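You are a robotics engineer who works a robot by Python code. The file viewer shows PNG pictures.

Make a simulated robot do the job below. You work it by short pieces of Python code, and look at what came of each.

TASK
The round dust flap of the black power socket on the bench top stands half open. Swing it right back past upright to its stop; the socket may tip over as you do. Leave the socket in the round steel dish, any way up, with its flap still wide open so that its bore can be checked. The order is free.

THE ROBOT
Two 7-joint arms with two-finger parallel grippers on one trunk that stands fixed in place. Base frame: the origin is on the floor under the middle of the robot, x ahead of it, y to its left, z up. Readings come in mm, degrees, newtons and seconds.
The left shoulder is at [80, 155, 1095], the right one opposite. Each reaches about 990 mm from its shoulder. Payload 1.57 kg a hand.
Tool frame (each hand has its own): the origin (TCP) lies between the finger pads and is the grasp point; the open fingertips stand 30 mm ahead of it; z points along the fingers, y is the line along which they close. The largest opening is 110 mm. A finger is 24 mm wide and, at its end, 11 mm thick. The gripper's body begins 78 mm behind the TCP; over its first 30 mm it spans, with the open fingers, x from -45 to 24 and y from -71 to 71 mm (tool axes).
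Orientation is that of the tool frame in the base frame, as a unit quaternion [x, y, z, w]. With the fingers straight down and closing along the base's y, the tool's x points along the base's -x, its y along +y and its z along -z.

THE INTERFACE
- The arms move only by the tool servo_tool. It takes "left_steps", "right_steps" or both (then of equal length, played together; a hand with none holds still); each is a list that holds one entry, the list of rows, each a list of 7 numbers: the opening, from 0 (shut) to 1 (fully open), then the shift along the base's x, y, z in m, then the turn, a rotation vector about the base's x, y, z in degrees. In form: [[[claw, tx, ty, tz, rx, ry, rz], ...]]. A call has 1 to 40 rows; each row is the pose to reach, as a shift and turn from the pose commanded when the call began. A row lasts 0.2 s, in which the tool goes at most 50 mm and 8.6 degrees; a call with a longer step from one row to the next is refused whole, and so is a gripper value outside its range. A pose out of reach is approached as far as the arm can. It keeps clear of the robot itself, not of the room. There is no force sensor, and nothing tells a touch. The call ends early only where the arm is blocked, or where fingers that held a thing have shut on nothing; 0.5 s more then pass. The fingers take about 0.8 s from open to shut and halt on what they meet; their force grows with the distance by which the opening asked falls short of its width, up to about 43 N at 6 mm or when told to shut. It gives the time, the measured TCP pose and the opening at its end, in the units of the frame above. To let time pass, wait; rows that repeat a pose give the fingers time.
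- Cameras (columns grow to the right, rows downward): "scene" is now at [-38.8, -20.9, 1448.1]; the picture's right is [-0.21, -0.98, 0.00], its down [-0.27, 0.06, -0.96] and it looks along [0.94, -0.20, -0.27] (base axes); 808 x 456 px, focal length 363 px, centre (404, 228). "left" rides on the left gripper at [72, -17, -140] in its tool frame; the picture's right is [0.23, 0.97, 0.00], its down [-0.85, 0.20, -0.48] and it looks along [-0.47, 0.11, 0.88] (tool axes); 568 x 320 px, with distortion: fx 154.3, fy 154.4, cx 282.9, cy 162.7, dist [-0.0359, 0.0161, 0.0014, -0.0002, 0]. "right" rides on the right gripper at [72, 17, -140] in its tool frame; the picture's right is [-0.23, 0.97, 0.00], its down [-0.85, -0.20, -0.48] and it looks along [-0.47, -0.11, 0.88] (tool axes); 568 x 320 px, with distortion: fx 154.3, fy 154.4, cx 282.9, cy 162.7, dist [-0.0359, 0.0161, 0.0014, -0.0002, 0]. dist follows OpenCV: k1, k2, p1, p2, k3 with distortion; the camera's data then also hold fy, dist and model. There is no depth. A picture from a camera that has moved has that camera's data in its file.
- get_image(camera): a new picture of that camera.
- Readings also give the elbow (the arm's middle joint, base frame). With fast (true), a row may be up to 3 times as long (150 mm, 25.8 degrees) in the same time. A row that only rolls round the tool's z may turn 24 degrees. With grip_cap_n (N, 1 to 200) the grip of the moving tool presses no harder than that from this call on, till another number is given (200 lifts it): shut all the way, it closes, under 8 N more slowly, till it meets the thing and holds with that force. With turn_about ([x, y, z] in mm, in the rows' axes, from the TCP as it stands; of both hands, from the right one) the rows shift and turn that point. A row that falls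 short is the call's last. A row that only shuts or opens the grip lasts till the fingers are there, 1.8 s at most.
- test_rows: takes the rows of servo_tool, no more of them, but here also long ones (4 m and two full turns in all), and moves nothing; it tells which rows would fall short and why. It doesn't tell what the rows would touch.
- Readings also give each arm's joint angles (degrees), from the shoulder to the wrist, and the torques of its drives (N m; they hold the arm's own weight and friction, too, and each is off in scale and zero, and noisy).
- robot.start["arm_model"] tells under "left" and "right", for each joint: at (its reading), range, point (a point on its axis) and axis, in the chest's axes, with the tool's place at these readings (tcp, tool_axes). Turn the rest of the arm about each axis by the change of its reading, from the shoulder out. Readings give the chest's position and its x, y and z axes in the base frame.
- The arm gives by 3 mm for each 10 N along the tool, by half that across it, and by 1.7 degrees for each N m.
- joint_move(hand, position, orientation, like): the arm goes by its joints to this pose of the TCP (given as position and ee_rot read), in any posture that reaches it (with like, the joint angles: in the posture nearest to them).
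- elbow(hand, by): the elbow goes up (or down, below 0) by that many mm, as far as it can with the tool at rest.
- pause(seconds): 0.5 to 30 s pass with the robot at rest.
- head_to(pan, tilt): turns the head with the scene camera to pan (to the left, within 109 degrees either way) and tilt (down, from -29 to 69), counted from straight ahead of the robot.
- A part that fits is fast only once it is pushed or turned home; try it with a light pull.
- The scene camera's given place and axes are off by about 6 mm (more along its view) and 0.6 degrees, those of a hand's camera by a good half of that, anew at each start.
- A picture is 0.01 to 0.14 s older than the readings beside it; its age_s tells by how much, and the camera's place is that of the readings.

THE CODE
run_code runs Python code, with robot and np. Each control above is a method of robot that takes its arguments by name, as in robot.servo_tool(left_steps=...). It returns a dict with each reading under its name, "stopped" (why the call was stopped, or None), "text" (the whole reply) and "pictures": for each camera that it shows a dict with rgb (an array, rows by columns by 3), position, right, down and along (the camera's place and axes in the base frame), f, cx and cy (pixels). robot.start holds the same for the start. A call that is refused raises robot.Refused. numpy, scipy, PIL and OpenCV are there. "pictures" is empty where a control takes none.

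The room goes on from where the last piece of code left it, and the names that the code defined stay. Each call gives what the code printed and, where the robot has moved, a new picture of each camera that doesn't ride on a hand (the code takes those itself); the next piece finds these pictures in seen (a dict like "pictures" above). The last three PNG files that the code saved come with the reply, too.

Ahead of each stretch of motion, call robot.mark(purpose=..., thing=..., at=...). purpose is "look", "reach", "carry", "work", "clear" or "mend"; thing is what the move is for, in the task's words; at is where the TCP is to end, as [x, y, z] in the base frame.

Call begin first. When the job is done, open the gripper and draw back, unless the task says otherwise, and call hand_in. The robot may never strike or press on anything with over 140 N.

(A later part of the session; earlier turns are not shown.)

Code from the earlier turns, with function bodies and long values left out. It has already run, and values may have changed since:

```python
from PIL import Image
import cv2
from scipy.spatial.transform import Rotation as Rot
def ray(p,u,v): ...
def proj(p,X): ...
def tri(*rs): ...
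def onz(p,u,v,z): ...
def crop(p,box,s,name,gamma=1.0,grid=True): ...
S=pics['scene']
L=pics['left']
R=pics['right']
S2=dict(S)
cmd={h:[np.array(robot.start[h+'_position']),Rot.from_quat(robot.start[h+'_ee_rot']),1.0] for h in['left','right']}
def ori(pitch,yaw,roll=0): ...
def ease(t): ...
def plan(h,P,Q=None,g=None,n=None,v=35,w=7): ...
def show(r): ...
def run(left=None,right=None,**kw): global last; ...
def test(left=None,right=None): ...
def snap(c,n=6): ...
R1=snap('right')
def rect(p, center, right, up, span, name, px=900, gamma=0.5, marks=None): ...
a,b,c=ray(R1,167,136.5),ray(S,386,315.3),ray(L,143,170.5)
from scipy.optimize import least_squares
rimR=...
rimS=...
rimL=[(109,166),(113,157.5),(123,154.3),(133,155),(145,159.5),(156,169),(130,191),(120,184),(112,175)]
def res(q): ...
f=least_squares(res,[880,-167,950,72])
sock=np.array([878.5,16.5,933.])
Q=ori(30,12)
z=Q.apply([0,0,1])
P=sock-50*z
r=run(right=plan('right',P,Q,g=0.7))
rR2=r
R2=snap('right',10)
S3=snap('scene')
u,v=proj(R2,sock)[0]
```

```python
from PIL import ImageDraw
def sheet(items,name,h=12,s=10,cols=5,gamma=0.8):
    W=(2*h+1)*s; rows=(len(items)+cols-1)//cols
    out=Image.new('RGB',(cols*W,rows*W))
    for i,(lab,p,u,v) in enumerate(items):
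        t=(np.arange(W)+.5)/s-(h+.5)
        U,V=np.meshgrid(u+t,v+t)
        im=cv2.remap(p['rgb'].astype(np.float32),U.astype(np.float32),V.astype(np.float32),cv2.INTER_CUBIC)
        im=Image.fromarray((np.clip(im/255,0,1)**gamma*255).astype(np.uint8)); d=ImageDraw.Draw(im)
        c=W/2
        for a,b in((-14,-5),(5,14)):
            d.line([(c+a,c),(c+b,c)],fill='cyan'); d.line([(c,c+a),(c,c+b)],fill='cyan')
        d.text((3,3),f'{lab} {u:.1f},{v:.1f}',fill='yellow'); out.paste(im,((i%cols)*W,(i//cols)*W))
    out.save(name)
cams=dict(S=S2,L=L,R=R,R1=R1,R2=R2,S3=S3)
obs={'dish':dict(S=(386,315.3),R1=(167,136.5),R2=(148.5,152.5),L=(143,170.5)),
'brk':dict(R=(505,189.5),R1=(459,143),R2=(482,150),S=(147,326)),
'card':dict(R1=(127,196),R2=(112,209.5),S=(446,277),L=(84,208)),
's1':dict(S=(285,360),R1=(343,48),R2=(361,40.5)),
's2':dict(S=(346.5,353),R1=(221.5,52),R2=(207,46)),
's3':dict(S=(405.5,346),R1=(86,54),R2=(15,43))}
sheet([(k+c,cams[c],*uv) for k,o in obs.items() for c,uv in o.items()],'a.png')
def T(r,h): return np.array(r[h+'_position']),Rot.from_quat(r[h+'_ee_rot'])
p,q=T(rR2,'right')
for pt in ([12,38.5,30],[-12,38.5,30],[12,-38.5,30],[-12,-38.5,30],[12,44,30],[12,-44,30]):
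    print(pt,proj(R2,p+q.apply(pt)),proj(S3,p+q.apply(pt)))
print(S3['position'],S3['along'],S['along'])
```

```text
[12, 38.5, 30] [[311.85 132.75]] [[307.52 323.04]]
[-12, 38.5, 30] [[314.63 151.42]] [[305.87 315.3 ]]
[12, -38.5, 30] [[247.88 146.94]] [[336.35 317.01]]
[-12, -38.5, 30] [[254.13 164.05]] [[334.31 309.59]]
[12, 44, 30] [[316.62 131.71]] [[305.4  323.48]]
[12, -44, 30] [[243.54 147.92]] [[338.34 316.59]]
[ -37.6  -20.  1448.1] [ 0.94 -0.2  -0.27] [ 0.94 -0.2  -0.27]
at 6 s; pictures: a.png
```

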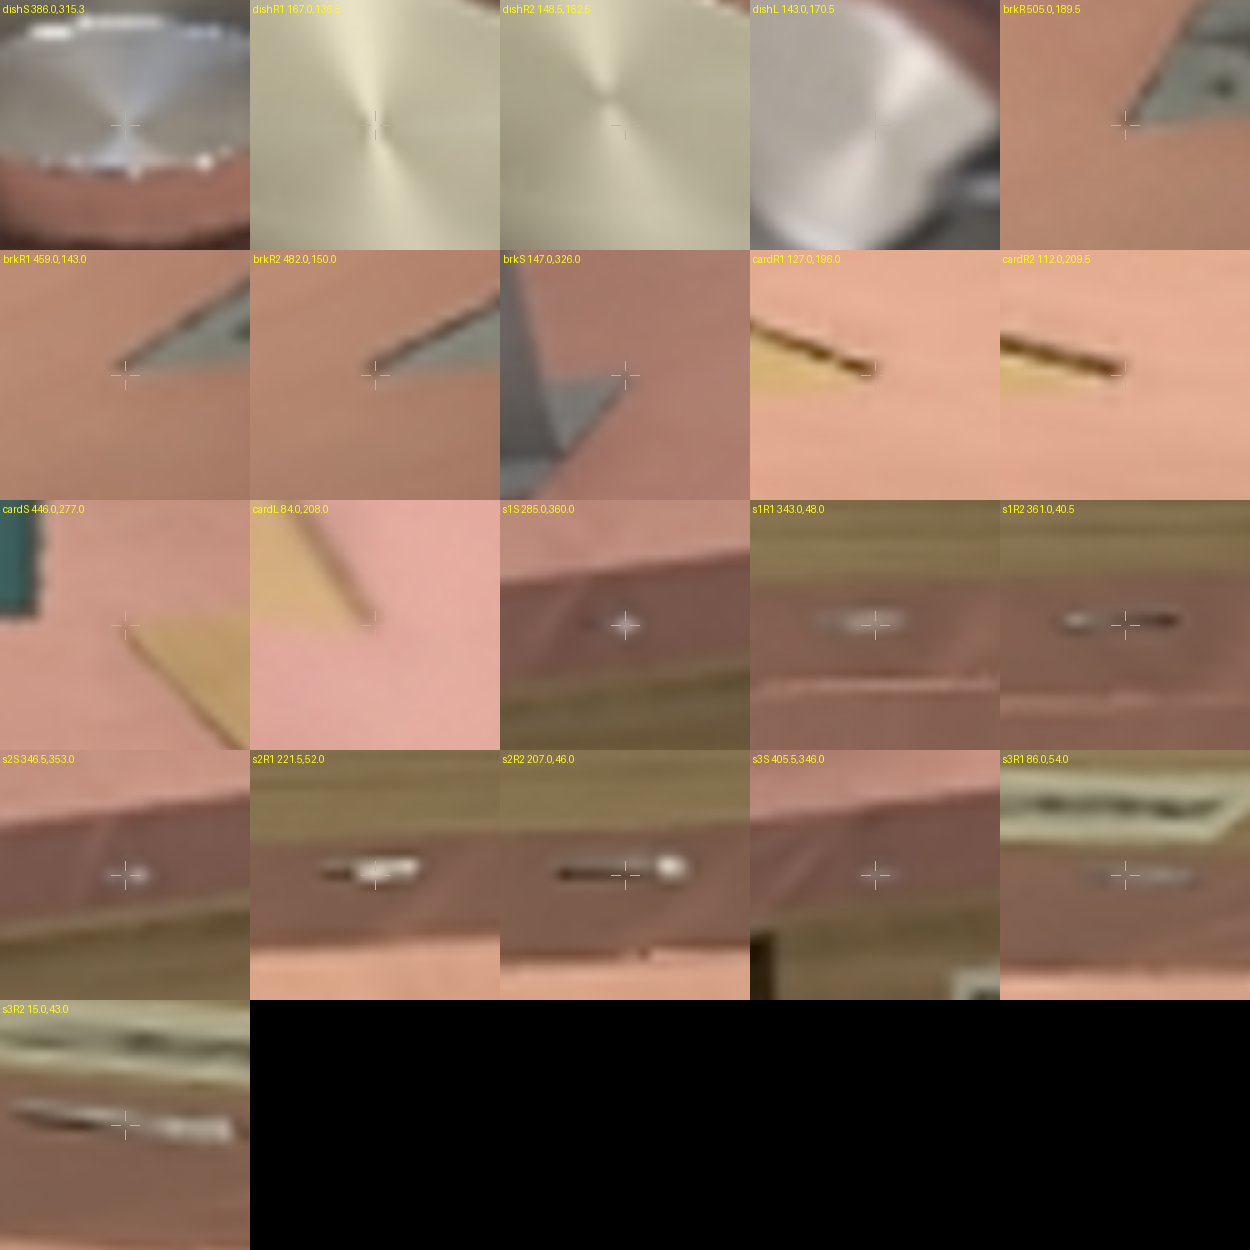

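```python
obs={'dish':dict(S=(386,315.3),R1=(167,136.5),R2=(146.8,150.0),L=(143,170.5)),
'brk':dict(R=(505,189.5),R1=(458.5,142.7),R2=(481.3,149.7),S=(147,326)),
'card':dict(R1=(127.3,195.8),R2=(111.8,209.2),S=(446,277),L=(84,208)),
's1':dict(S=(284.7,360),R1=(341.4,47.6),R2=(360.5,40.1)),
's2':dict(S=(346.7,353),R1=(221,51.4),R2=(206.4,45.3)),
's3':dict(S=(405.5,345.8),R1=(87.3,53.9),R2=(16,42.7)),
'hL':dict(S=(310,322),R1=(293.3,128.3),R2=(297.3,138.7)),
'hR':dict(S=(326.7,318.6),R1=(266.7,134.3),R2=(265.8,145.3)),
'tab':dict(S=(321.2,323),R1=(275.3,119.8),R2=(275.8,130.8)),
'flapc':dict(S=(319.3,318),R1=(278,131),R2=(279.7,143.7)),
}
def adj(p,e):
    q=dict(p); M=np.stack([p['right'],p['down'],p['along']],1)
    q['position']=p['position']+M@e[:3]; M2=M@Rot.from_rotvec(e[3:6],degrees=True).as_matrix()
    q['right'],q['down'],q['along']=M2.T; return q
keys=list(obs)
p2,q2=T(rR2,'right')
def unpack(x):
    eS,eR,eL=x[:6],x[6:12],x[12:18]; d1,d2,d0=x[18:24],x[24:30],x[30:36]
    C=dict(S=adj(S,eS),S3=adj(S3,eS),L=adj(L,eL),R=adj(adj(R,eR),d0),R1=adj(adj(R1,eR),d1),R2=adj(adj(R2,eR),d2))
    return C,x[36:38],x[38:].reshape(-1,3)
def res(x):
    C,(ex,hw),X=unpack(x); o=[]
    for k,Xk in zip(keys,X):
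        for c,uv in obs[k].items(): o+=list((proj(C[c],Xk)[0]-np.array(uv)-(0.5 if c=='S' else 0))/0.4)
    w=38.45+ex
    for pt,uv in(([hw,w,30],(317.3,127.6)),([-hw,w,30],(319.5,147)),([hw,-w,30],(249,142.8)),([-hw,-w,30],(255.3,159.5))):
        o+=list((proj(C['R2'],p2+q2.apply(pt))[0]-uv)/0.7)
    for pt,uv in(([hw,w,30],(303,323.3)),([hw,-w,30],(332.7,316.5))):
        o+=list((proj(C['S3'],p2+q2.apply(pt))[0]-np.array(uv)-.5)/0.6)
    o+=list(x[:6]/[4,4,8,.4,.4,.4])+list(x[6:12]/[2.5,2.5,4,.25,.25,.25])+list(x[12:18]/[2.5,2.5,4,.25,.25,.25])
    o+=list(x[18:36]/np.tile([.6,.6,.6,.15,.15,.15],3))+[ex/2,(hw-12)/1]
    return np.array(o)
X0=[tri(*[ray(cams[c],*uv) for c,uv in obs[k].items()])[0] for k in keys]
f=least_squares(res,np.r_[np.zeros(36),0,12,np.ravel(X0)])
C,fx,X=unpack(f.x); cov=np.linalg.inv(f.jac.T@f.jac); sd=np.sqrt(np.diag(cov))
print(2*f.cost,len(f.fun)-len(f.x)); print(f.x[:36].reshape(6,6),fx)
for k,a,b in zip(keys,X,sd[38:].reshape(-1,3)): print(k,a,b)
eS,eR,eL=f.x[:6],f.x[6:12],f.x[12:18]
for zb in (900,905,910,915,920):
    print(zb,onz(C['R1'],267,124.6,zb),onz(C['R1'],291,119.2,zb),onz(C['R2'],266,134,zb),onz(C['R2'],294,127.6,zb),onz(C['S'],311.5,328.8,zb),onz(C['S'],327.5,325.3,zb))
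```

```text
23.756612528842748 48
[[ 1.47 -1.31  4.   -0.08  0.38  0.18]
 [-3.24  3.83  2.82 -0.14 -0.07 -0.17]
 [ 1.39  0.13  2.64 -0.03  0.12  0.07]
 [-0.04 -0.15 -0.58  0.02  0.03 -0.  ]
 [-0.13  0.37  0.62 -0.07 -0.02 -0.06]
 [-0.02  0.    0.03  0.   -0.04  0.  ]] [ 1.51 11.69]
dish [ 897.74 -178.42  913.61] [3.1  2.   2.58]
brk [1004.32  483.51  901.96] [3.64 3.93 2.76]
card [1140.77 -445.    903.13] [6.16 4.87 3.57]
s1 [787.71  97.47 884.97] [2.06 1.13 2.36]
s2 [789.3  -56.89 879.69] [2.13 0.85 2.6 ]
s3 [ 789.3  -211.59  877.36] [2.27 1.9  2.54]
hL [890.92  35.36 922.37] [4.22 0.95 3.48]
hR [903.56 -10.21 919.74] [5.12 0.64 4.08]
tab [859.53   4.84 933.7 ] [3.69 0.58 3.33]
flapc [877.68   8.61 939.1 ] [4.53 0.63 3.66]
900 [900.12  -8.41 900.  ] [891.13  34.72 900.  ] [900.39  -8.67 900.  ] [891.19  33.91 900.  ] [895.48  34.13 900.  ] [904.44  -9.73 900.  ]
905 [895.32  -8.29 905.  ] [886.55  33.8  905.  ] [894.97  -8.48 905.  ] [886.05  32.8  905.  ] [886.99  33.61 905.  ] [895.87  -9.86 905.  ]
910 [890.53  -8.16 910.  ] [881.97  32.89 910.  ] [889.54  -8.28 910.  ] [880.9   31.69 910.  ] [878.51  33.09 910.  ] [887.3   -9.98 910.  ]
915 [885.73  -8.04 915.  ] [877.39  31.97 915.  ] [884.12  -8.09 915.  ] [875.76  30.57 915.  ] [870.02  32.57 915.  ] [878.73 -10.1  915.  ]
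920 [880.93  -7.91 920.  ] [872.81  31.05 920.  ] [878.69  -7.89 920.  ] [870.62  29.46 920.  ] [861.53  32.04 920.  ] [870.17 -10.23 920.  ]
at 6 s; pictures: none, as the robot has not moved
```

```python
crop(R1,(250,70,360,125),11,'a.png',0.9)
crop(R2,(250,85,360,140),11,'b.png',0.9)
def edge(p,us,v0f,sgn,w=6):
    out=[]
    for u in us:
        v0=int(round(v0f(u))); col=p['rgb'][v0-w:v0+w+1,u-1:u+2,0].mean(1); g=np.diff(col)*sgn; i=np.argmax(g); a=max(i-2,0); gg=np.clip(g[a:i+3],0,None)
        out.append((u,v0-w+.5+(gg*np.arange(a,a+len(gg))).sum()/gg.sum()))
    return out
eR1=edge(R1,[60,120,180,240,420,470,520],lambda u:np.interp(u,[0,120,240,420,520],[61,63,59,52,45]),1,5)
eR2=edge(R2,[60,120,180,240,430,470,520],lambda u:np.interp(u,[0,120,240,420,520],[56,57,53,48,41]),1,5)
eSs=edge(S2,[80,160,240,320,400,480],lambda u:np.interp(u,[60,535],[381,323]),-1,4)
eR0=edge(R,[430,480,530],lambda u:np.interp(u,[410,565],[163,130]),1,4)
eLs=edge(L,[40,100,160,260,300,420],lambda u:np.interp(u,[0,190,470],[112,149,204]),1,4)
for n,e in(('R1',eR1),('R2',eR2),('S',eSs),('R',eR0),('L',eLs)):
    print(n,np.array([onz(C[n],u,v,903) for u,v in e])[:,:2].T)
```

```text
R1 [[ 789.03  788.63  788.56  788.35  787.43  787.05  786.99]
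 [-222.67 -165.79 -100.87  -31.94  195.14  260.87  321.31]]
R2 [[ 788.26  788.33  788.18  788.    787.3   787.3   787.89]
 [-168.04 -125.27  -75.75  -23.05  161.36  201.73  249.05]]
S [[ 785.89  786.09  785.76  785.69  784.88  785.49]
 [ 529.98  371.25  198.72   10.84 -194.49 -420.32]]
R [[790.12 787.05 786.36]
 [184.2  331.51 453.97]]
L [[ 789.7   788.61  787.71  785.42  783.33  781.02]
 [-424.03 -285.23 -116.62  196.83  331.88  799.78]]
at 6 s; pictures: a.png, b.png
```

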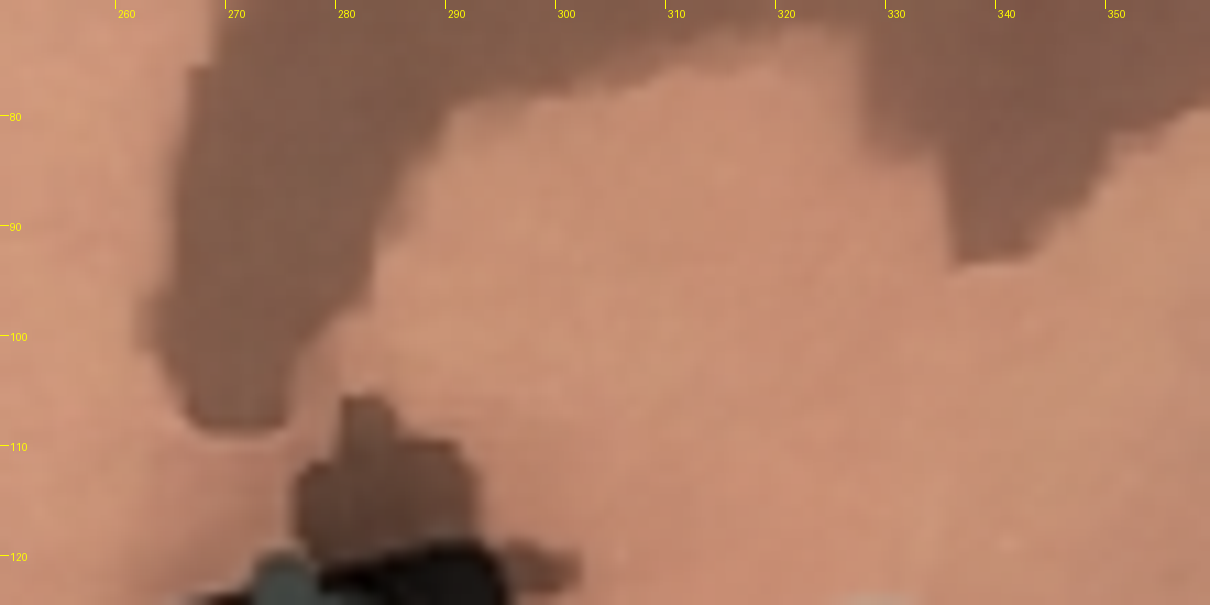

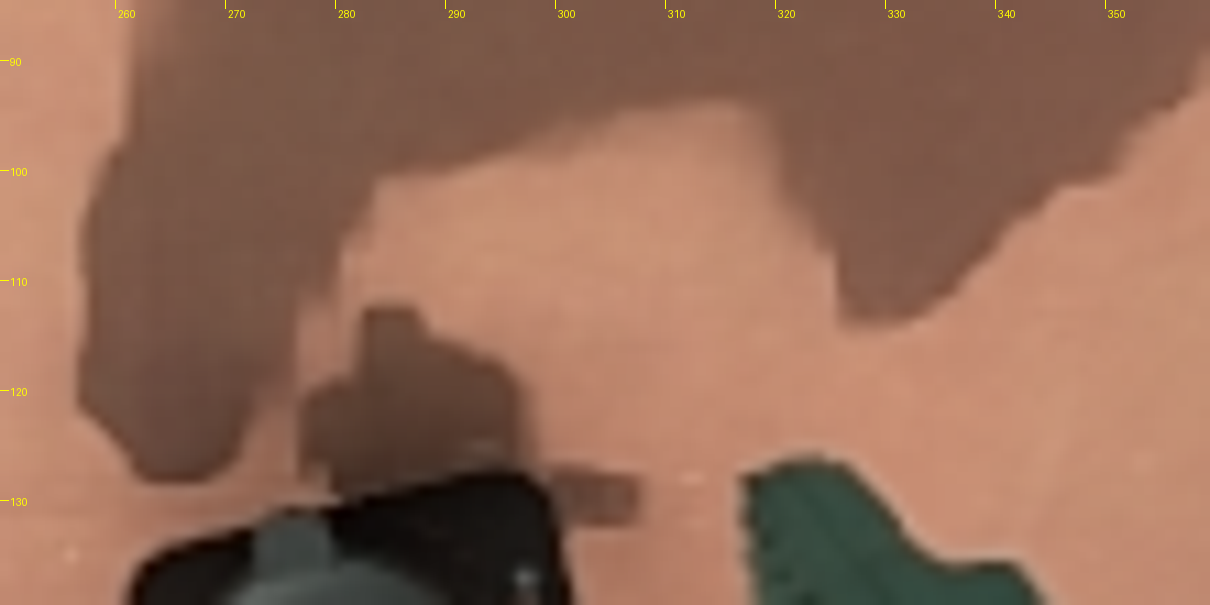

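```python
cmd['right'][0]=cmd['right'][0]-np.array([2,.75,0])
Pg=np.array([888.3,10.8,938.0])
robot.mark(purpose='reach',thing='black power socket',at=Pg.tolist())
r=run(right=plan('right',Pg,Q,g=0.64,n=4)); rR3=r
R3=snap('right',10); S4=snap('scene')
crop(R3,(235,110,340,195),11,'b.png',0.5)
crop(S4,(280,280,360,345),13,'c.png',0.6)
A=adj(R3,eR)
print(proj(A,X[6:]))
```

```text
stopped None t 7.6
left [605.0, 230.6, 1207.7] [-0.001, 1.0, 0.0, -0.001] 110.0 J [-0.1, 19.9, -2.8, 74.7, -8.2, 84.9, -1.8] T [-2.5, -17.44, 1.52, -11.59, 0.12, 0.16, -0.16] E [249.1, 212.4, 1443.2]
right [889.6, 10.2, 938.7] [-0.1, 0.96, 0.025, 0.259] 70.0 J [-11.3, 63.3, 2.5, 51.2, -17.0, 37.9, 8.3] T [-6.93, -27.14, 2.44, -7.92, -0.21, -0.68, 0.29] E [439.0, -104.1, 1246.5]
[[307.12 143.47]
 [266.09 151.67]
 [280.04 133.43]
 [284.68 150.55]]
at 8 s; pictures: scene, b.png, c.png
```

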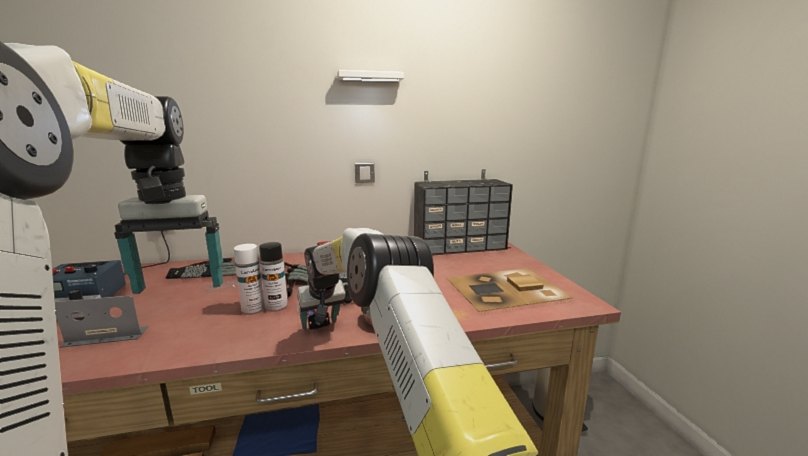

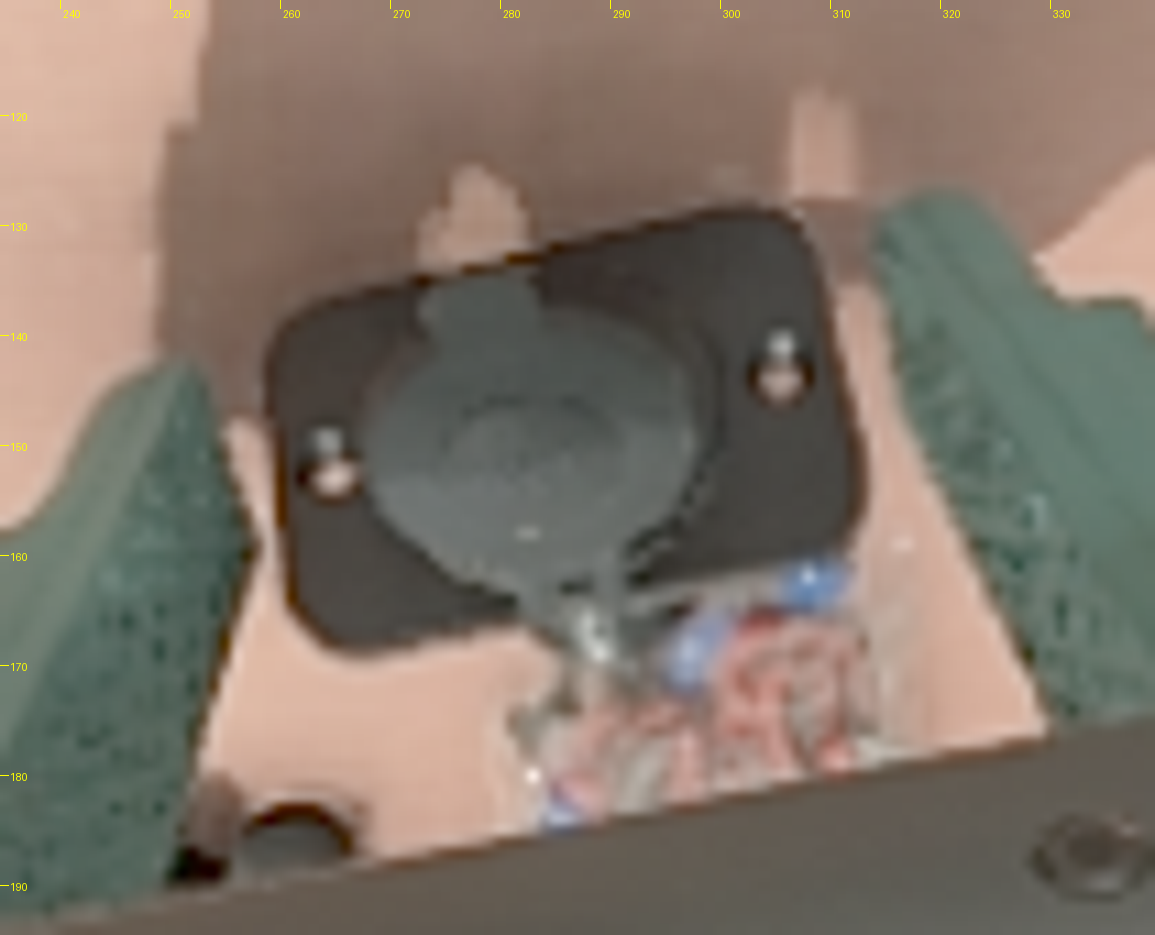

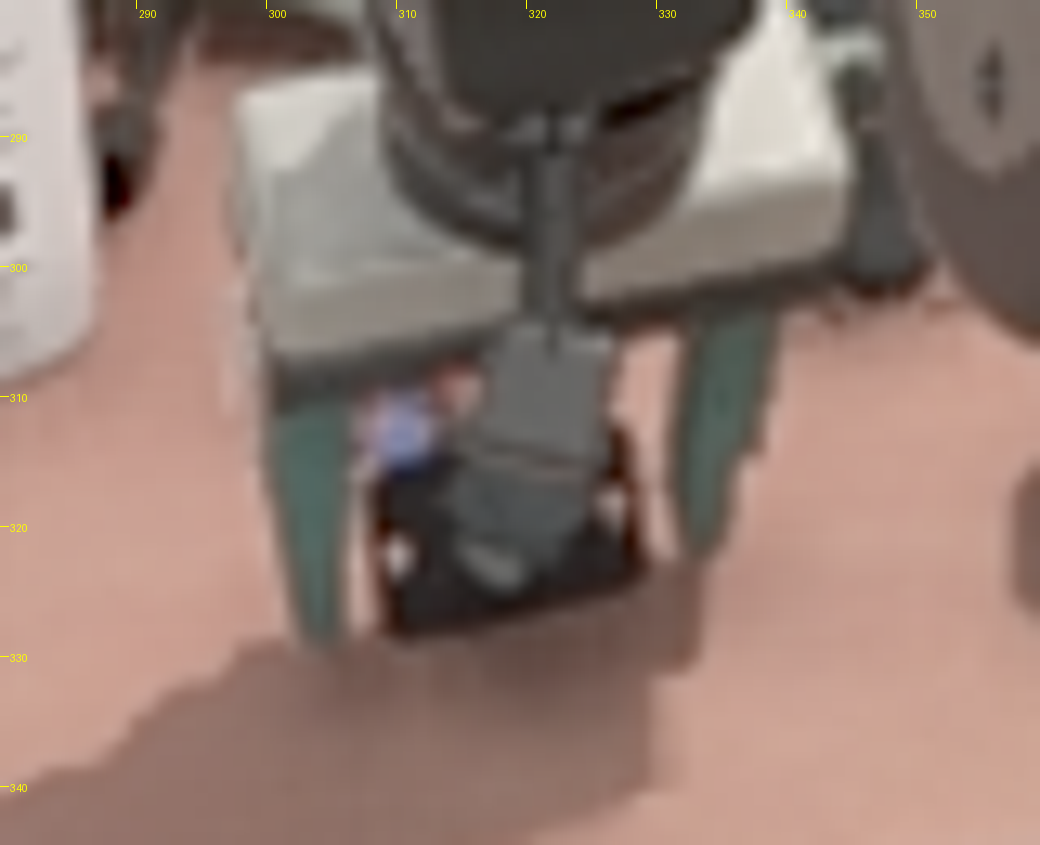

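```python
robot.mark(purpose='reach',thing='black power socket',at=Pg.tolist())
r=run(right=[[0,0,0,0,0,0,0]],grip_cap_n=25); rR4=r
R4=snap('right',10)
crop(R4,(235,110,340,195),11,'b.png',0.5)
```

```text
stopped None t 8.7
left [605.2, 230.7, 1207.6] [-0.001, 1.0, 0.0, -0.001] 110.0 J [-0.1, 20.0, -2.8, 74.7, -8.2, 84.9, -1.8] T [-2.57, -18.4, 1.63, -10.97, 0.04, -0.01, -0.18] E [249.1, 212.4, 1443.2]
right [889.6, 11.9, 938.7] [-0.101, 0.961, 0.025, 0.258] 59.5 J [-11.3, 63.6, 2.6, 50.5, -16.9, 38.4, 8.2] T [-6.63, -27.18, 2.69, -8.41, -0.21, -0.49, 0.29] E [441.8, -103.9, 1243.6]
at 9 s; pictures: scene, b.png
```

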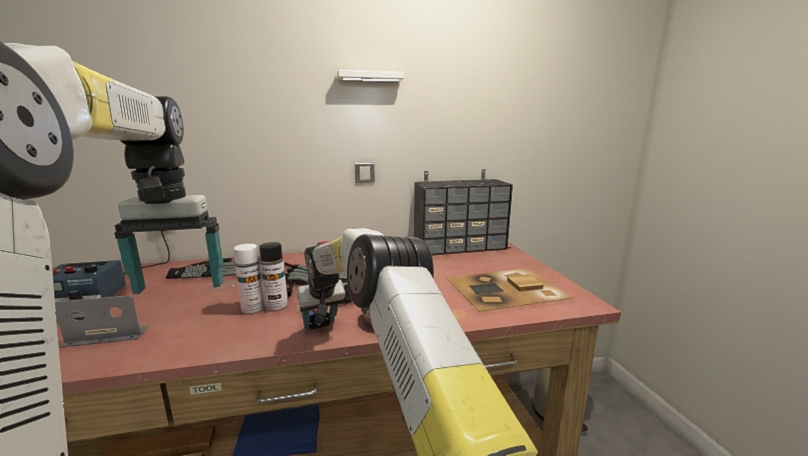

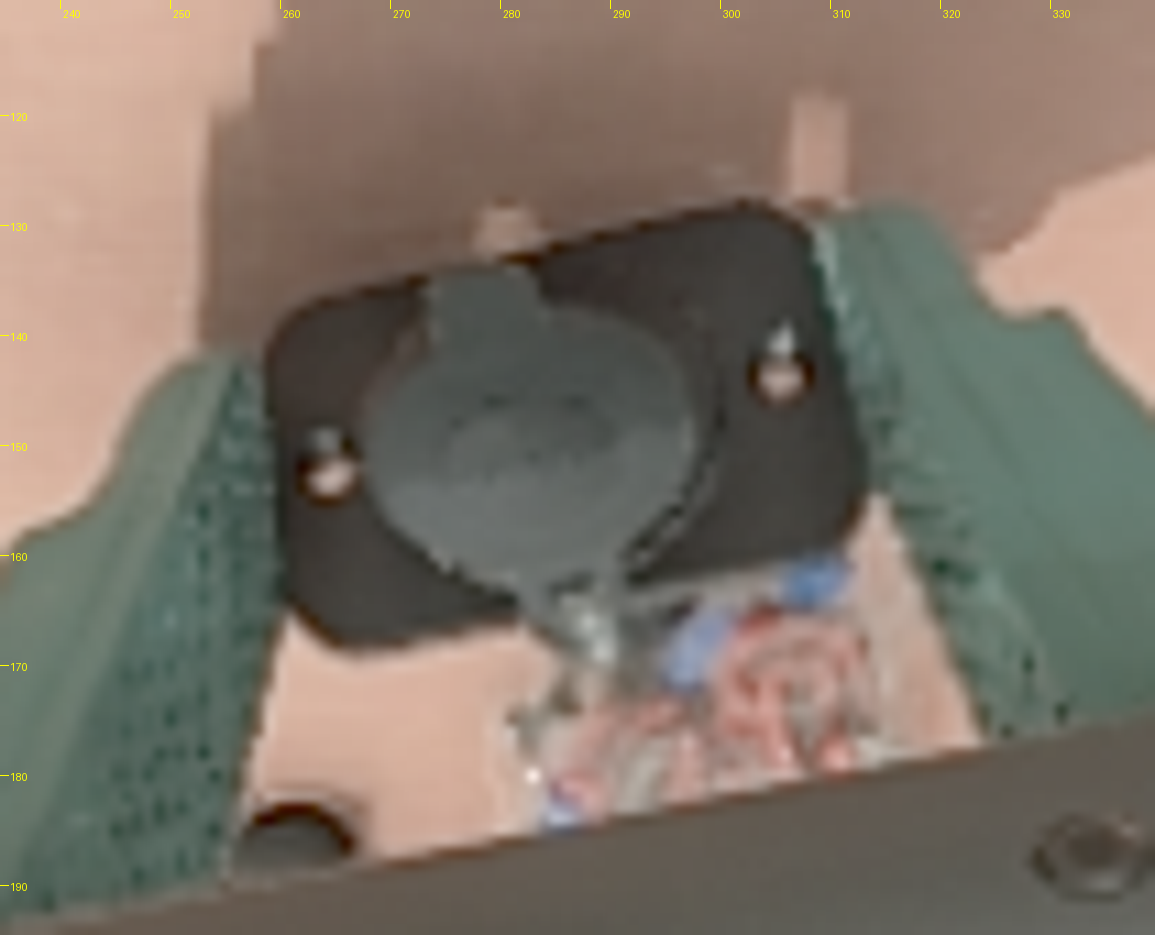

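```python
def frame(x,z):
    x=np.array(x,float);z=np.array(z,float);z/=np.linalg.norm(z);x-=z*(x@z);x/=np.linalg.norm(x)
    return Rot.from_matrix(np.stack([x,np.cross(z,x),z],1))
ya=np.radians(55); ro=np.radians(28)
xR=np.array([-np.cos(ya),np.sin(ya),0]); hz=np.array([np.sin(ya),np.cos(ya),0])
QR=frame(xR,hz*np.sin(ro)+np.array([0,0,-1])*np.cos(ro)); PR=np.array([850,-10,1035.])
Rrel=frame([0,0,1],[-1,0,0]); QL=QR*Rrel
def Lpos(tipx,zc,y=0): return PR+QR.apply([tipx+30,y,zc])
PL=Lpos(58,16)
print(PL,(QL*cmd['left'][1].inv()).magnitude()*57.3,(QR*cmd['right'][1].inv()).magnitude()*57.3)
n=22
def rows_from(h,Ps,Qs,gs):
    p0,q0,_=cmd[h]
    return [[float(g),*((np.array(P)-p0)/1000).tolist(),*(Qk*q0.inv()).as_rotvec(degrees=True).tolist()] for P,Qk,g in zip(Ps,Qs,gs)]
def sl(a,b,s): return Rot.from_rotvec((b*a.inv()).as_rotvec()*s)*a
E=lambda t:ease(np.clip(t,0,1))
p0,q0,_=cmd['right']; Ps=[];Qs=[]
for i in range(1,n+1):
    P=p0+(PR-p0)*np.array([E(i/14),E((i-2)/14),E(i/11)]); Ps.append(P); Qs.append(sl(q0,QR,E((i-3)/15)))
rr=rows_from('right',Ps,Qs,[0]*n)
p0,q0,_=cmd['left']; Pl=[p0+(PL-p0)*E(i/n) for i in range(1,n+1)]; Ql=[sl(q0,QL,E(i/n)) for i in range(1,n+1)]
lr=rows_from('left',Pl,Ql,[1-E(i/14) for i in range(1,n+1)])
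def boxpts(lo,hi,st=8):
    g=np.meshgrid(*[np.linspace(a,b,max(2,int((b-a)/st)+1)) for a,b in zip(lo,hi)]); return np.stack([k.ravel() for k in g],1)
def handpts(h,op):
    cy=17 if h=='right' else -17
    return np.vstack([boxpts([-12,op/2,-78],[12,op/2+20,0]),boxpts([-12,-op/2-20,-78],[12,-op/2,0]),boxpts([-12,op/2,0],[12,op/2+12,30]),boxpts([-12,-op/2-12,0],[12,-op/2,30]),
      boxpts([-45,-71,-140],[30,71,-78],12),boxpts([-45,-45,-290],[45,45,-140],15),boxpts([55,cy-18,-170],[92,cy+18,-125],10)])
from scipy.spatial import cKDTree
hr=handpts('right',60);hl=handpts('left',0)
for i in range(1,n,2):
    a=Ps[i]+Qs[i].apply(hr); b=Pl[i]+Ql[i].apply(hl)
    print(i,round(cKDTree(a).query(b)[0].min()),round(b[:,2].min()),round(a[:,2].min()))
test(left=lr,right=rr);
```

```text
[ 805.68   66.39 1020.87] 116.20900581057808 70.6116883592888
1 179 1173 914
3 158 1161 934
5 130 1143 959
7 118 1121 979
9 98 1097 990
11 77 1073 989
13 84 1036 988
15 87 987 989
17 67 951 989
19 54 930 989
21 49 923 989
every row is in reach
at 9 s; pictures: scene
```

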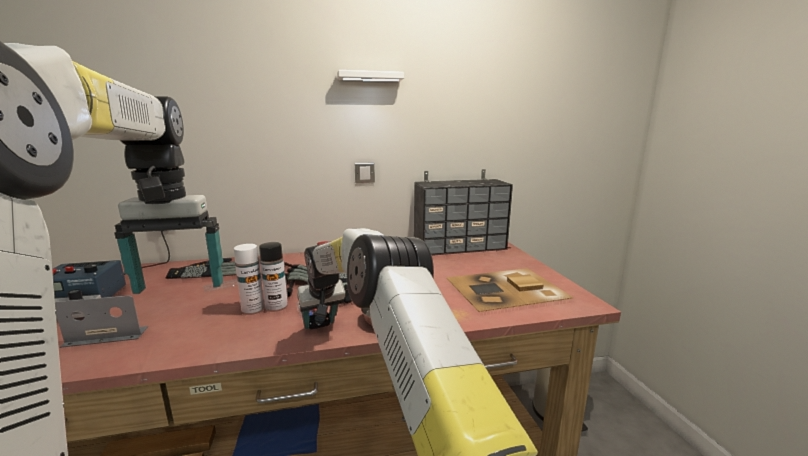

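```python
PR=np.array([850,-10,1048.]); PL=Lpos(58,16); n=23
p0,q0,_=cmd['right']; Ps=[];Qs=[]
for i in range(1,n+1):
    P=p0+(PR-p0)*np.array([E(i/14),E((i-2)/14),E(i/11)]); Ps.append(P); Qs.append(sl(q0,QR,E((i-3)/15)))
rr=rows_from('right',Ps,Qs,[0]*n)
cmd['left'][0]=np.array([605.1,230.65,1207.7])
p0,q0,_=cmd['left']; Pl=[p0+(PL-p0)*E(i/n) for i in range(1,n+1)]; Ql=[sl(q0,QL,E(i/n)) for i in range(1,n+1)]
lr=rows_from('left',Pl,Ql,[1-E(i/14) for i in range(1,n+1)])
robot.mark(purpose='reach',thing='dust flap of the power socket',at=PL.tolist())
r=run(left=lr,right=rr); r5=r
R5=snap('right',10);L5=snap('left',10);S5=snap('scene')
crop(R5,(215,70,360,195),8,'a.png',0.5)
crop(L5,(0,0,568,320),2,'b.png',0.8,False)
crop(L5,(225,90,345,200),9,'c.png',0.5)
```

```text
stopped None t 14.3
left [803.5, 66.0, 1033.9] [0.469, 0.529, -0.165, 0.688] 0.1 J [50.6, 84.7, 77.7, 86.4, 17.1, 20.3, -138.0] T [-2.89, -24.1, 9.1, -0.3, 0.71, 0.44, -0.15] E [357.3, 433.9, 1079.2]
right [851.2, -9.5, 1048.3] [0.447, 0.862, 0.212, 0.112] 59.5 J [-9.6, 52.5, -1.3, 52.2, 5.6, 51.8, 59.5] T [-6.54, -25.05, 2.14, -7.86, 0.16, -0.53, 0.31] E [410.2, -133.5, 1312.2]
at 14 s; pictures: scene, a.png, b.png, c.png
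```

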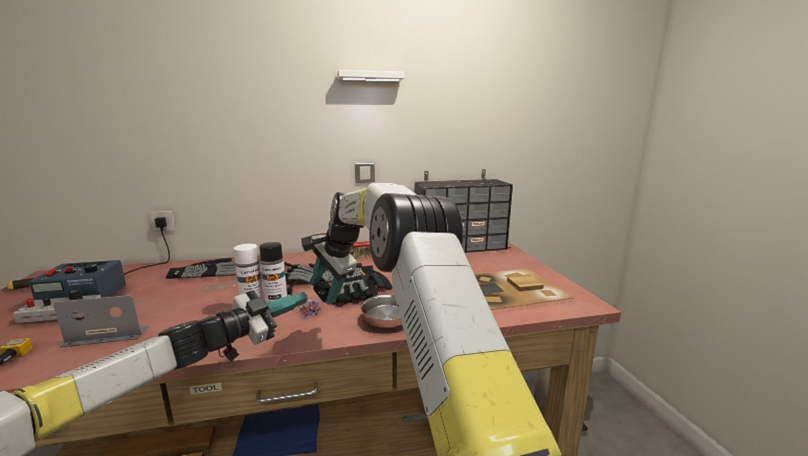

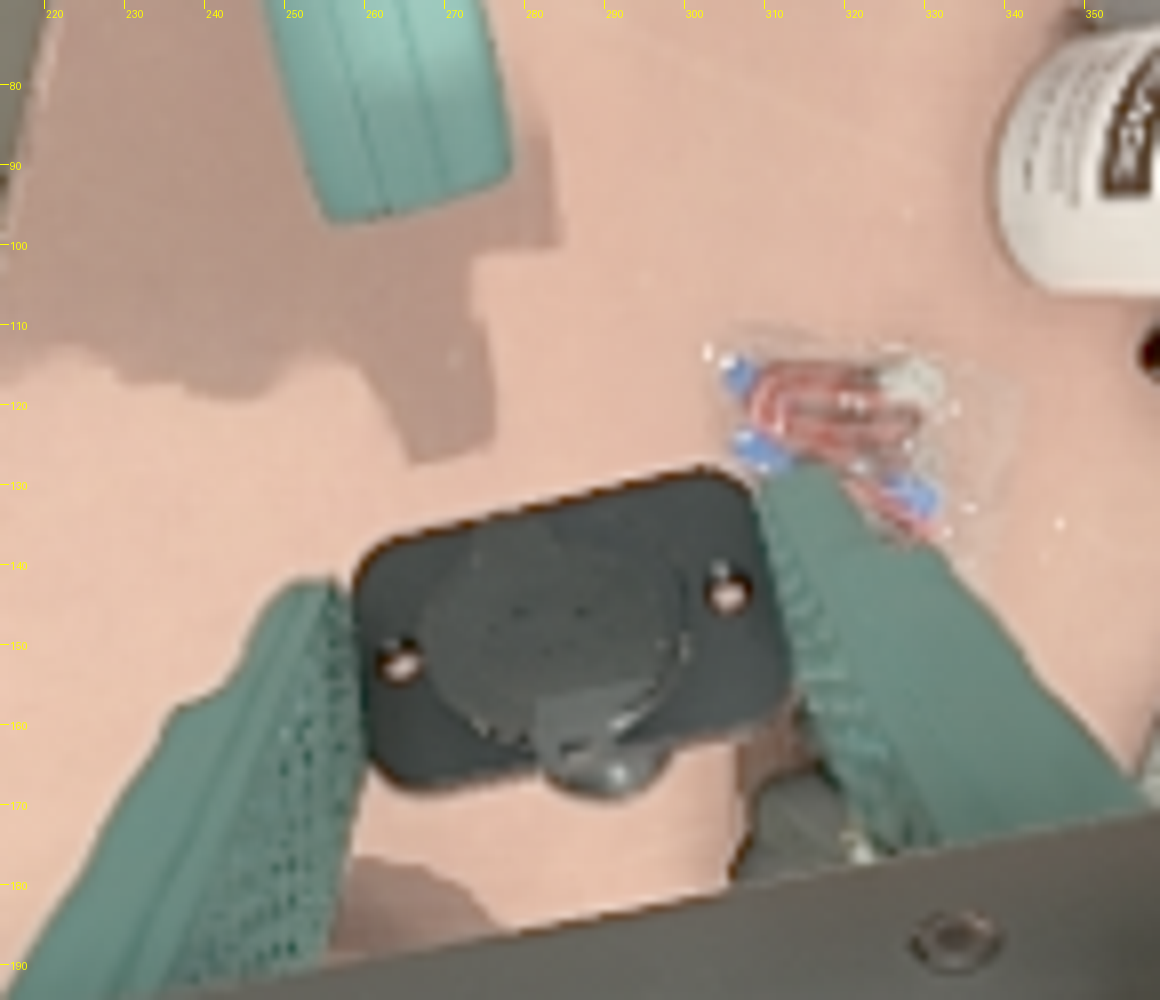

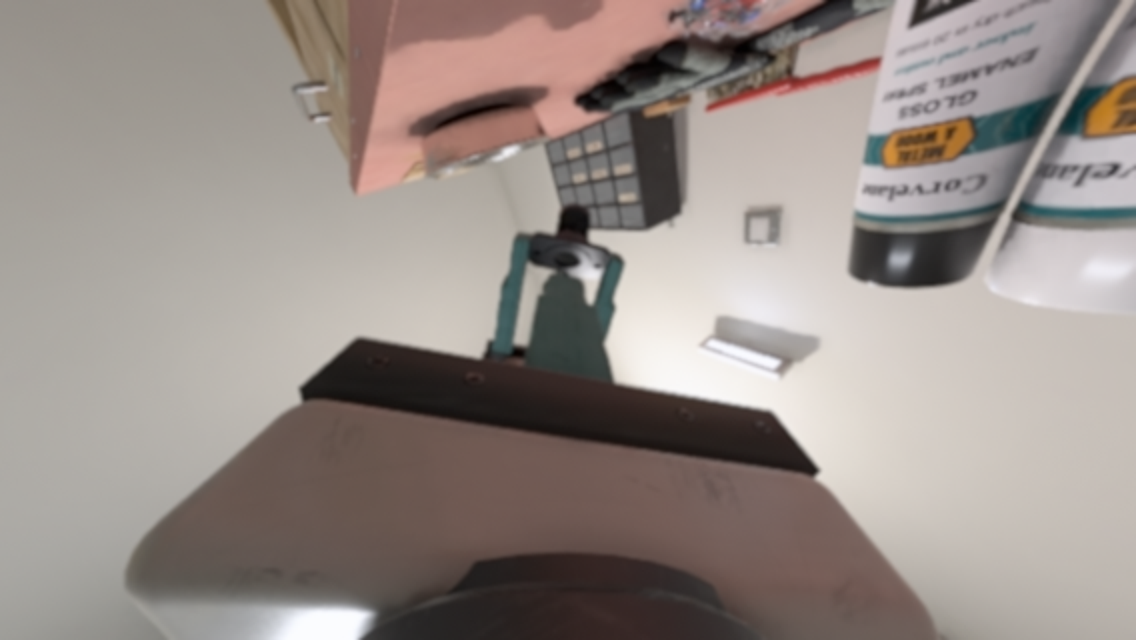

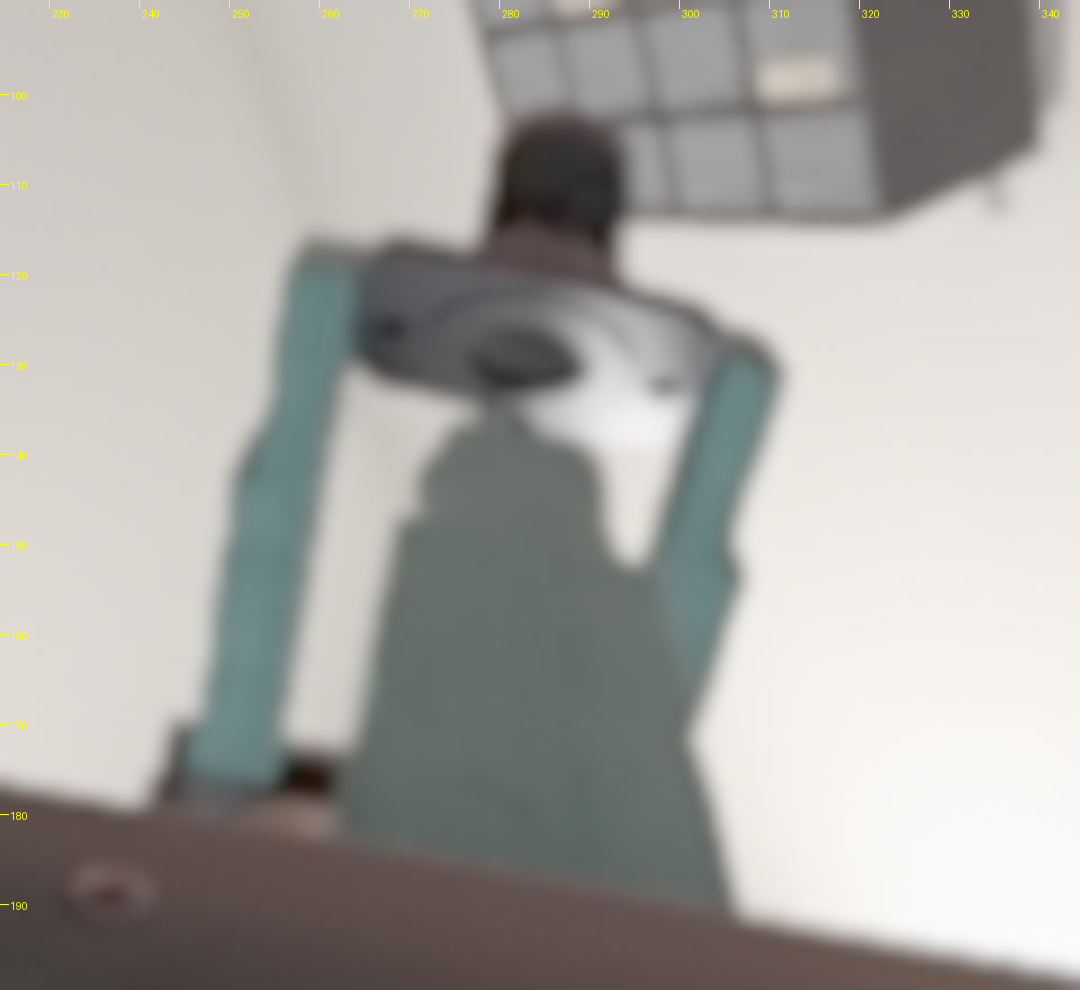

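```python
def intool(p,pos,q):
    o=dict(p); qi=q.inv(); o['position']=qi.apply(p['position']-pos)
    for k in('right','down','along'): o[k]=qi.apply(p[k])
    return o
pr,qr=T(r5,'right'); pl,ql=T(r5,'left')
print('left tcp in R',qr.inv().apply(pl-pr),(qr.inv()*ql).as_matrix())
R5t=intool(adj(R5,eR),pr,qr); L5t=intool(adj(L5,eL),pr,qr); S5t=intool(adj(S5,eS),pr,qr)
print(R5t['position'],intool(R5,pr,qr)['position'],intool(R4,*T(rR4,'right'))['position'])
print('left tip edge seen',onz(R5t,266.8,95.3,4),onz(R5t,254.5,97.5,4),onz(R5t,278.3,91.5,4))
p3,q3=T(rR3,'right')
C3=adj(R3,eR)
def tt(d):
    Xk,e=tri(*[ray(dict(C,R3=C3)[c],*uv) for c,uv in d.items()]); return q3.inv().apply(Xk-p3),np.round(e,1)
print('tab',tt(dict(S=(321.7,323.5),R1=(275.3,119.8),R2=(275.8,130.8),R3=(277.8,134.3))))
print('flapc',tt(dict(S=(319.8,318.5),R1=(278,131),R2=(279.7,143.7),R3=(282.7,150.3))))
print('hinge',tt(dict(R1=(281,140),R2=(283,154.3),R3=(286.7,162.8))))
print('hL',tt(dict(S=(310.5,322.5),R1=(293.3,128.3),R2=(297.3,138.7),R3=(305.5,143.2))),tri(ray(R5t,305.5,143),ray(L5t,298.3,132.2)))
print('hR',tt(dict(S=(327.2,319.1),R1=(266.7,134.3),R2=(265.8,145.3),R3=(264.7,151.8))),tri(ray(R5t,264.5,151.5),ray(L5t,267.7,125.8)))
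print('tip L pred',proj(L5t,qr.inv().apply(pl+ql.apply([[12,11,30],[12,-11,30]])-pr)))
print('R tips pred',proj(L5t,[[12,36,30],[12,-36,30],[-12,36,30],[-12,-36,30]]))
crop(S5,(270,245,370,325),12,'a.png',0.6)
crop(L5,(255,95,315,155),18,'c.png',0.9)
```

```text
left tcp in R [89.25 -2.63 14.53] [[ 0.   -0.   -1.  ]
 [ 0.01  1.   -0.  ]
 [ 1.   -0.01  0.  ]]
[  69.11   11.58 -140.15] [  72.96   15.81 -140.78] [  73.01   16.88 -139.89]
left tip edge seen [59.98 -5.31  4.  ] [ 60.72 -16.24   4.  ] [60.66  5.11  4.  ]
tab (array([ 28.65,   0.32, -10.41]), array([0.2, 1. , 0.4, 1.5]))
flapc (array([ 9.78,  0.38, -5.03]), array([0.9, 0.3, 0.4, 1.5]))
hinge (array([-8.61,  0.26,  2.56]), array([0.9, 1. , 1.3]))
hL (array([ 1.91, 23.97, 19.28]), array([0.5, 0.7, 0.4, 1.2])) (array([ 1.83, 22.2 , 21.03]), [np.float64(0.9227962847709891), np.float64(0.922796284770981)])
hR (array([  2.2 , -22.71,  19.13]), array([0.4, 0.6, 0.5, 1.2])) (array([  2.24, -24.6 ,  20.24]), [np.float64(1.3847105395491206), np.float64(1.3847105395491168)])
tip L pred [[291.52 140.03]
 [272.61 135.87]]
R tips pred [[309.33 130.34]
 [259.16 119.05]
 [306.99 125.86]
 [261.32 115.46]]
at 14 s; pictures: a.png, c.png
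```

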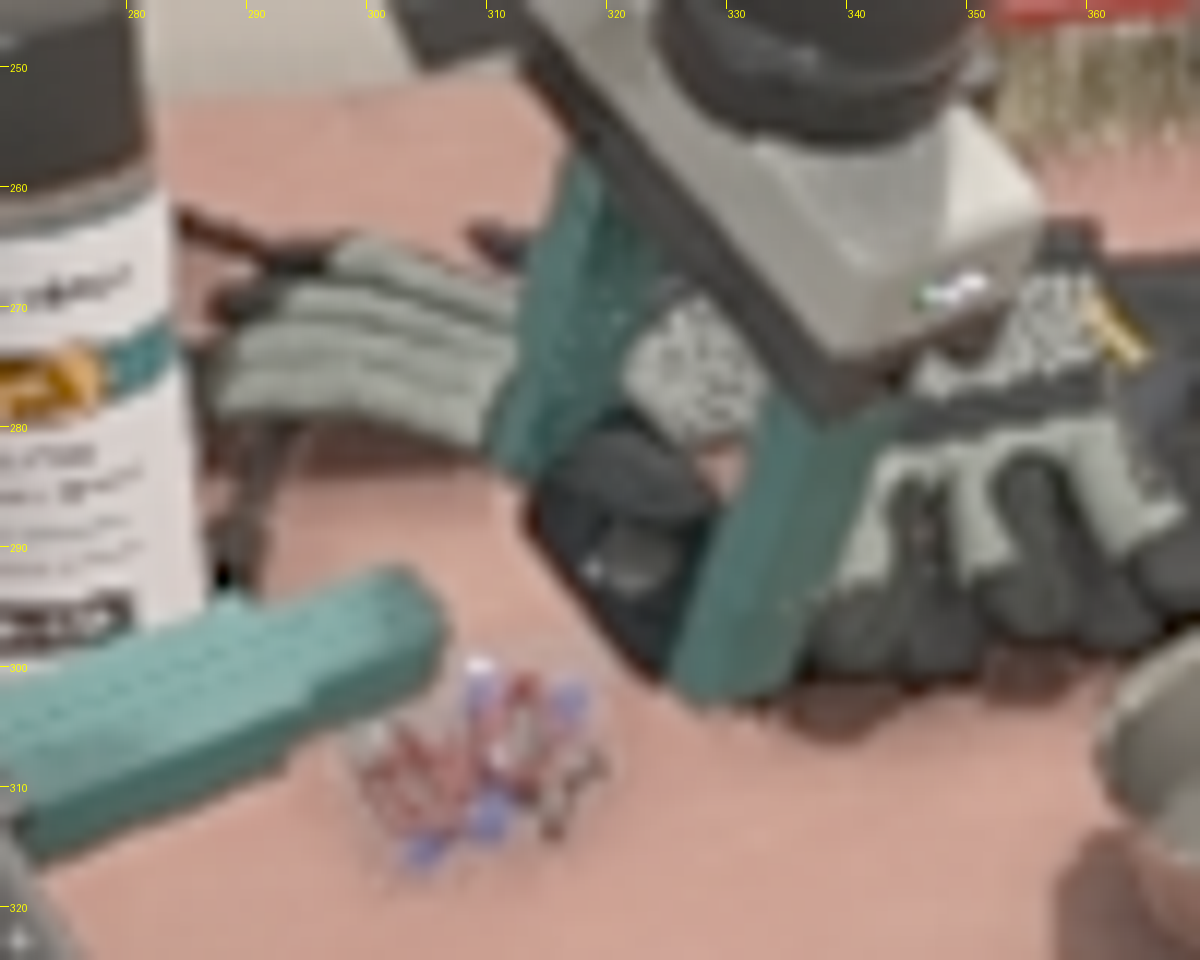

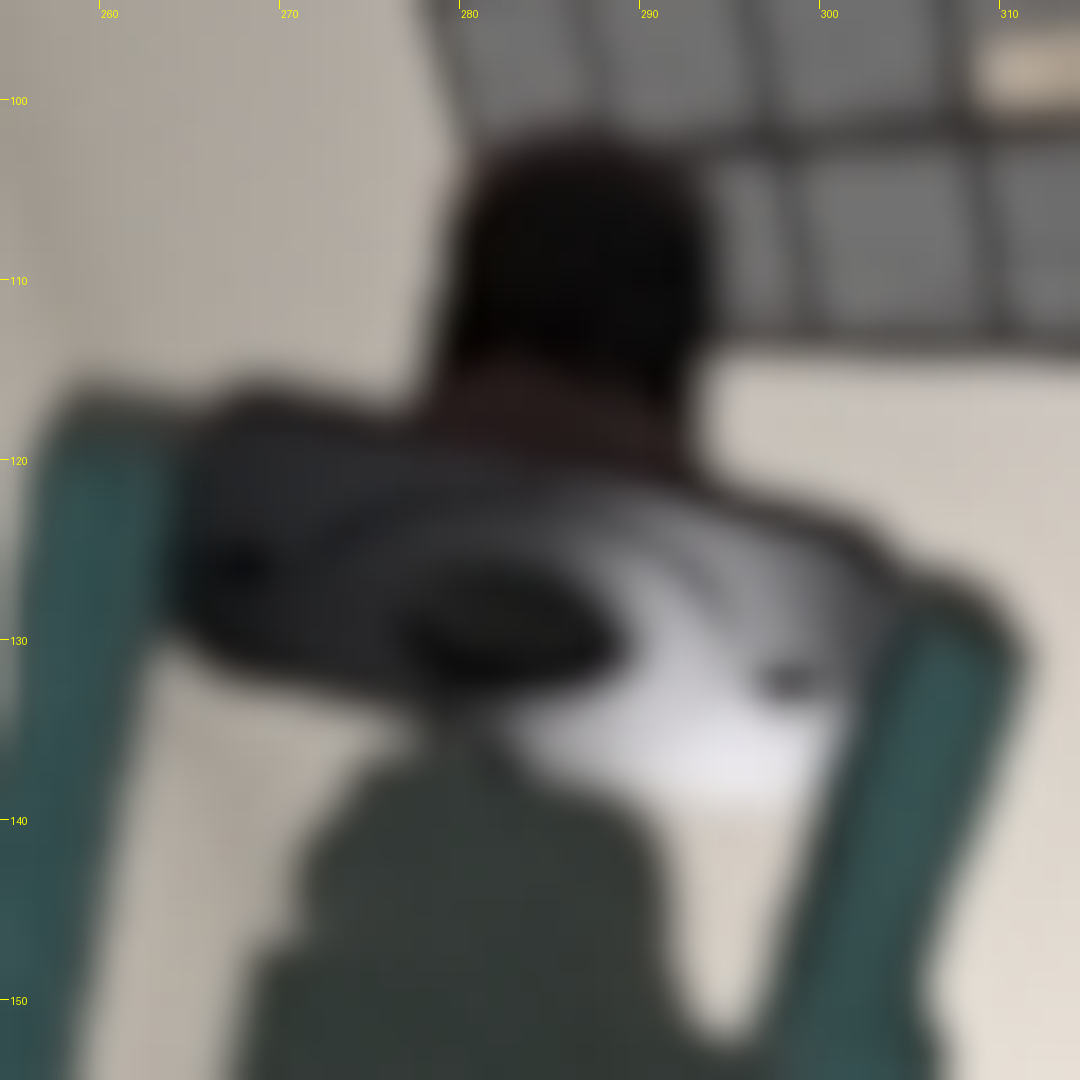

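```python
from scipy.interpolate import CubicSpline
off=np.array([-1.3,4.0,1.0])   # correction of the left fingertip in the right hand's frame
def LP(tx,zc): return PR+QR.apply(np.array([tx+30,0,zc])+off)
def through(h,pts,n,g):
    pts=np.vstack([cmd[h][0],pts]); s=np.r_[0,np.cumsum(np.linalg.norm(np.diff(pts,axis=0),axis=1))]
    from scipy.interpolate import PchipInterpolator
    loc=QR.inv().apply(pts-PR); cs=PchipInterpolator(s,loc)
    P=[PR+QR.apply(cs(s[-1]*E(i/n))) for i in range(1,n+1)]
    return rows_from(h,P,[cmd[h][1]]*n,[g]*n)
pts=[LP(32,13),LP(21,8),LP(18.5,-4),LP(13,-13)]
lr=through('left',pts,12,0)
test(left=through('left',pts+[LP(3,-27),LP(-8,-33),LP(-28,-34)],20,0))
robot.mark(purpose='work',thing='dust flap of the power socket',at=pts[-1].tolist())
r=run(left=lr)
log=[]
def look(r,g=0.45):
    a,b,c=snap('right',10),snap('left',6),snap('scene',6); log.append((r,a,b,c))
    pr,qr=T(r,'right'); pl,ql=T(r,'left'); print('left tip in R',qr.inv().apply(pl+ql.apply([0,0,30])-pr))
    crop(a,(235,105,340,195),10,'a.png',g); crop(b,(235,70,335,170),8,'b.png',0.6); crop(c,(280,245,360,315),12,'c.png',0.55)
look(r)
```

```text
every row is in reach
stopped None t 17.0
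left [822.3, 21.2, 1062.4] [0.47, 0.529, -0.165, 0.687] 0.1 J [44.7, 83.2, 78.5, 83.7, 17.5, 17.2, -135.7] T [-3.43, -24.7, 9.32, -1.55, 0.55, 0.53, -0.23] E [384.6, 406.0, 1095.2]
right [851.3, -9.6, 1048.3] [0.447, 0.862, 0.212, 0.112] 59.5 J [-9.6, 52.5, -1.3, 52.2, 5.6, 51.8, 59.5] T [-6.41, -25.34, 2.39, -8.36, 0.19, -0.47, 0.29] E [410.2, -133.5, 1312.2]
left tip in R [ 11.83   1.14 -15.33]
at 17 s; pictures: scene, a.png, b.png, c.png
```

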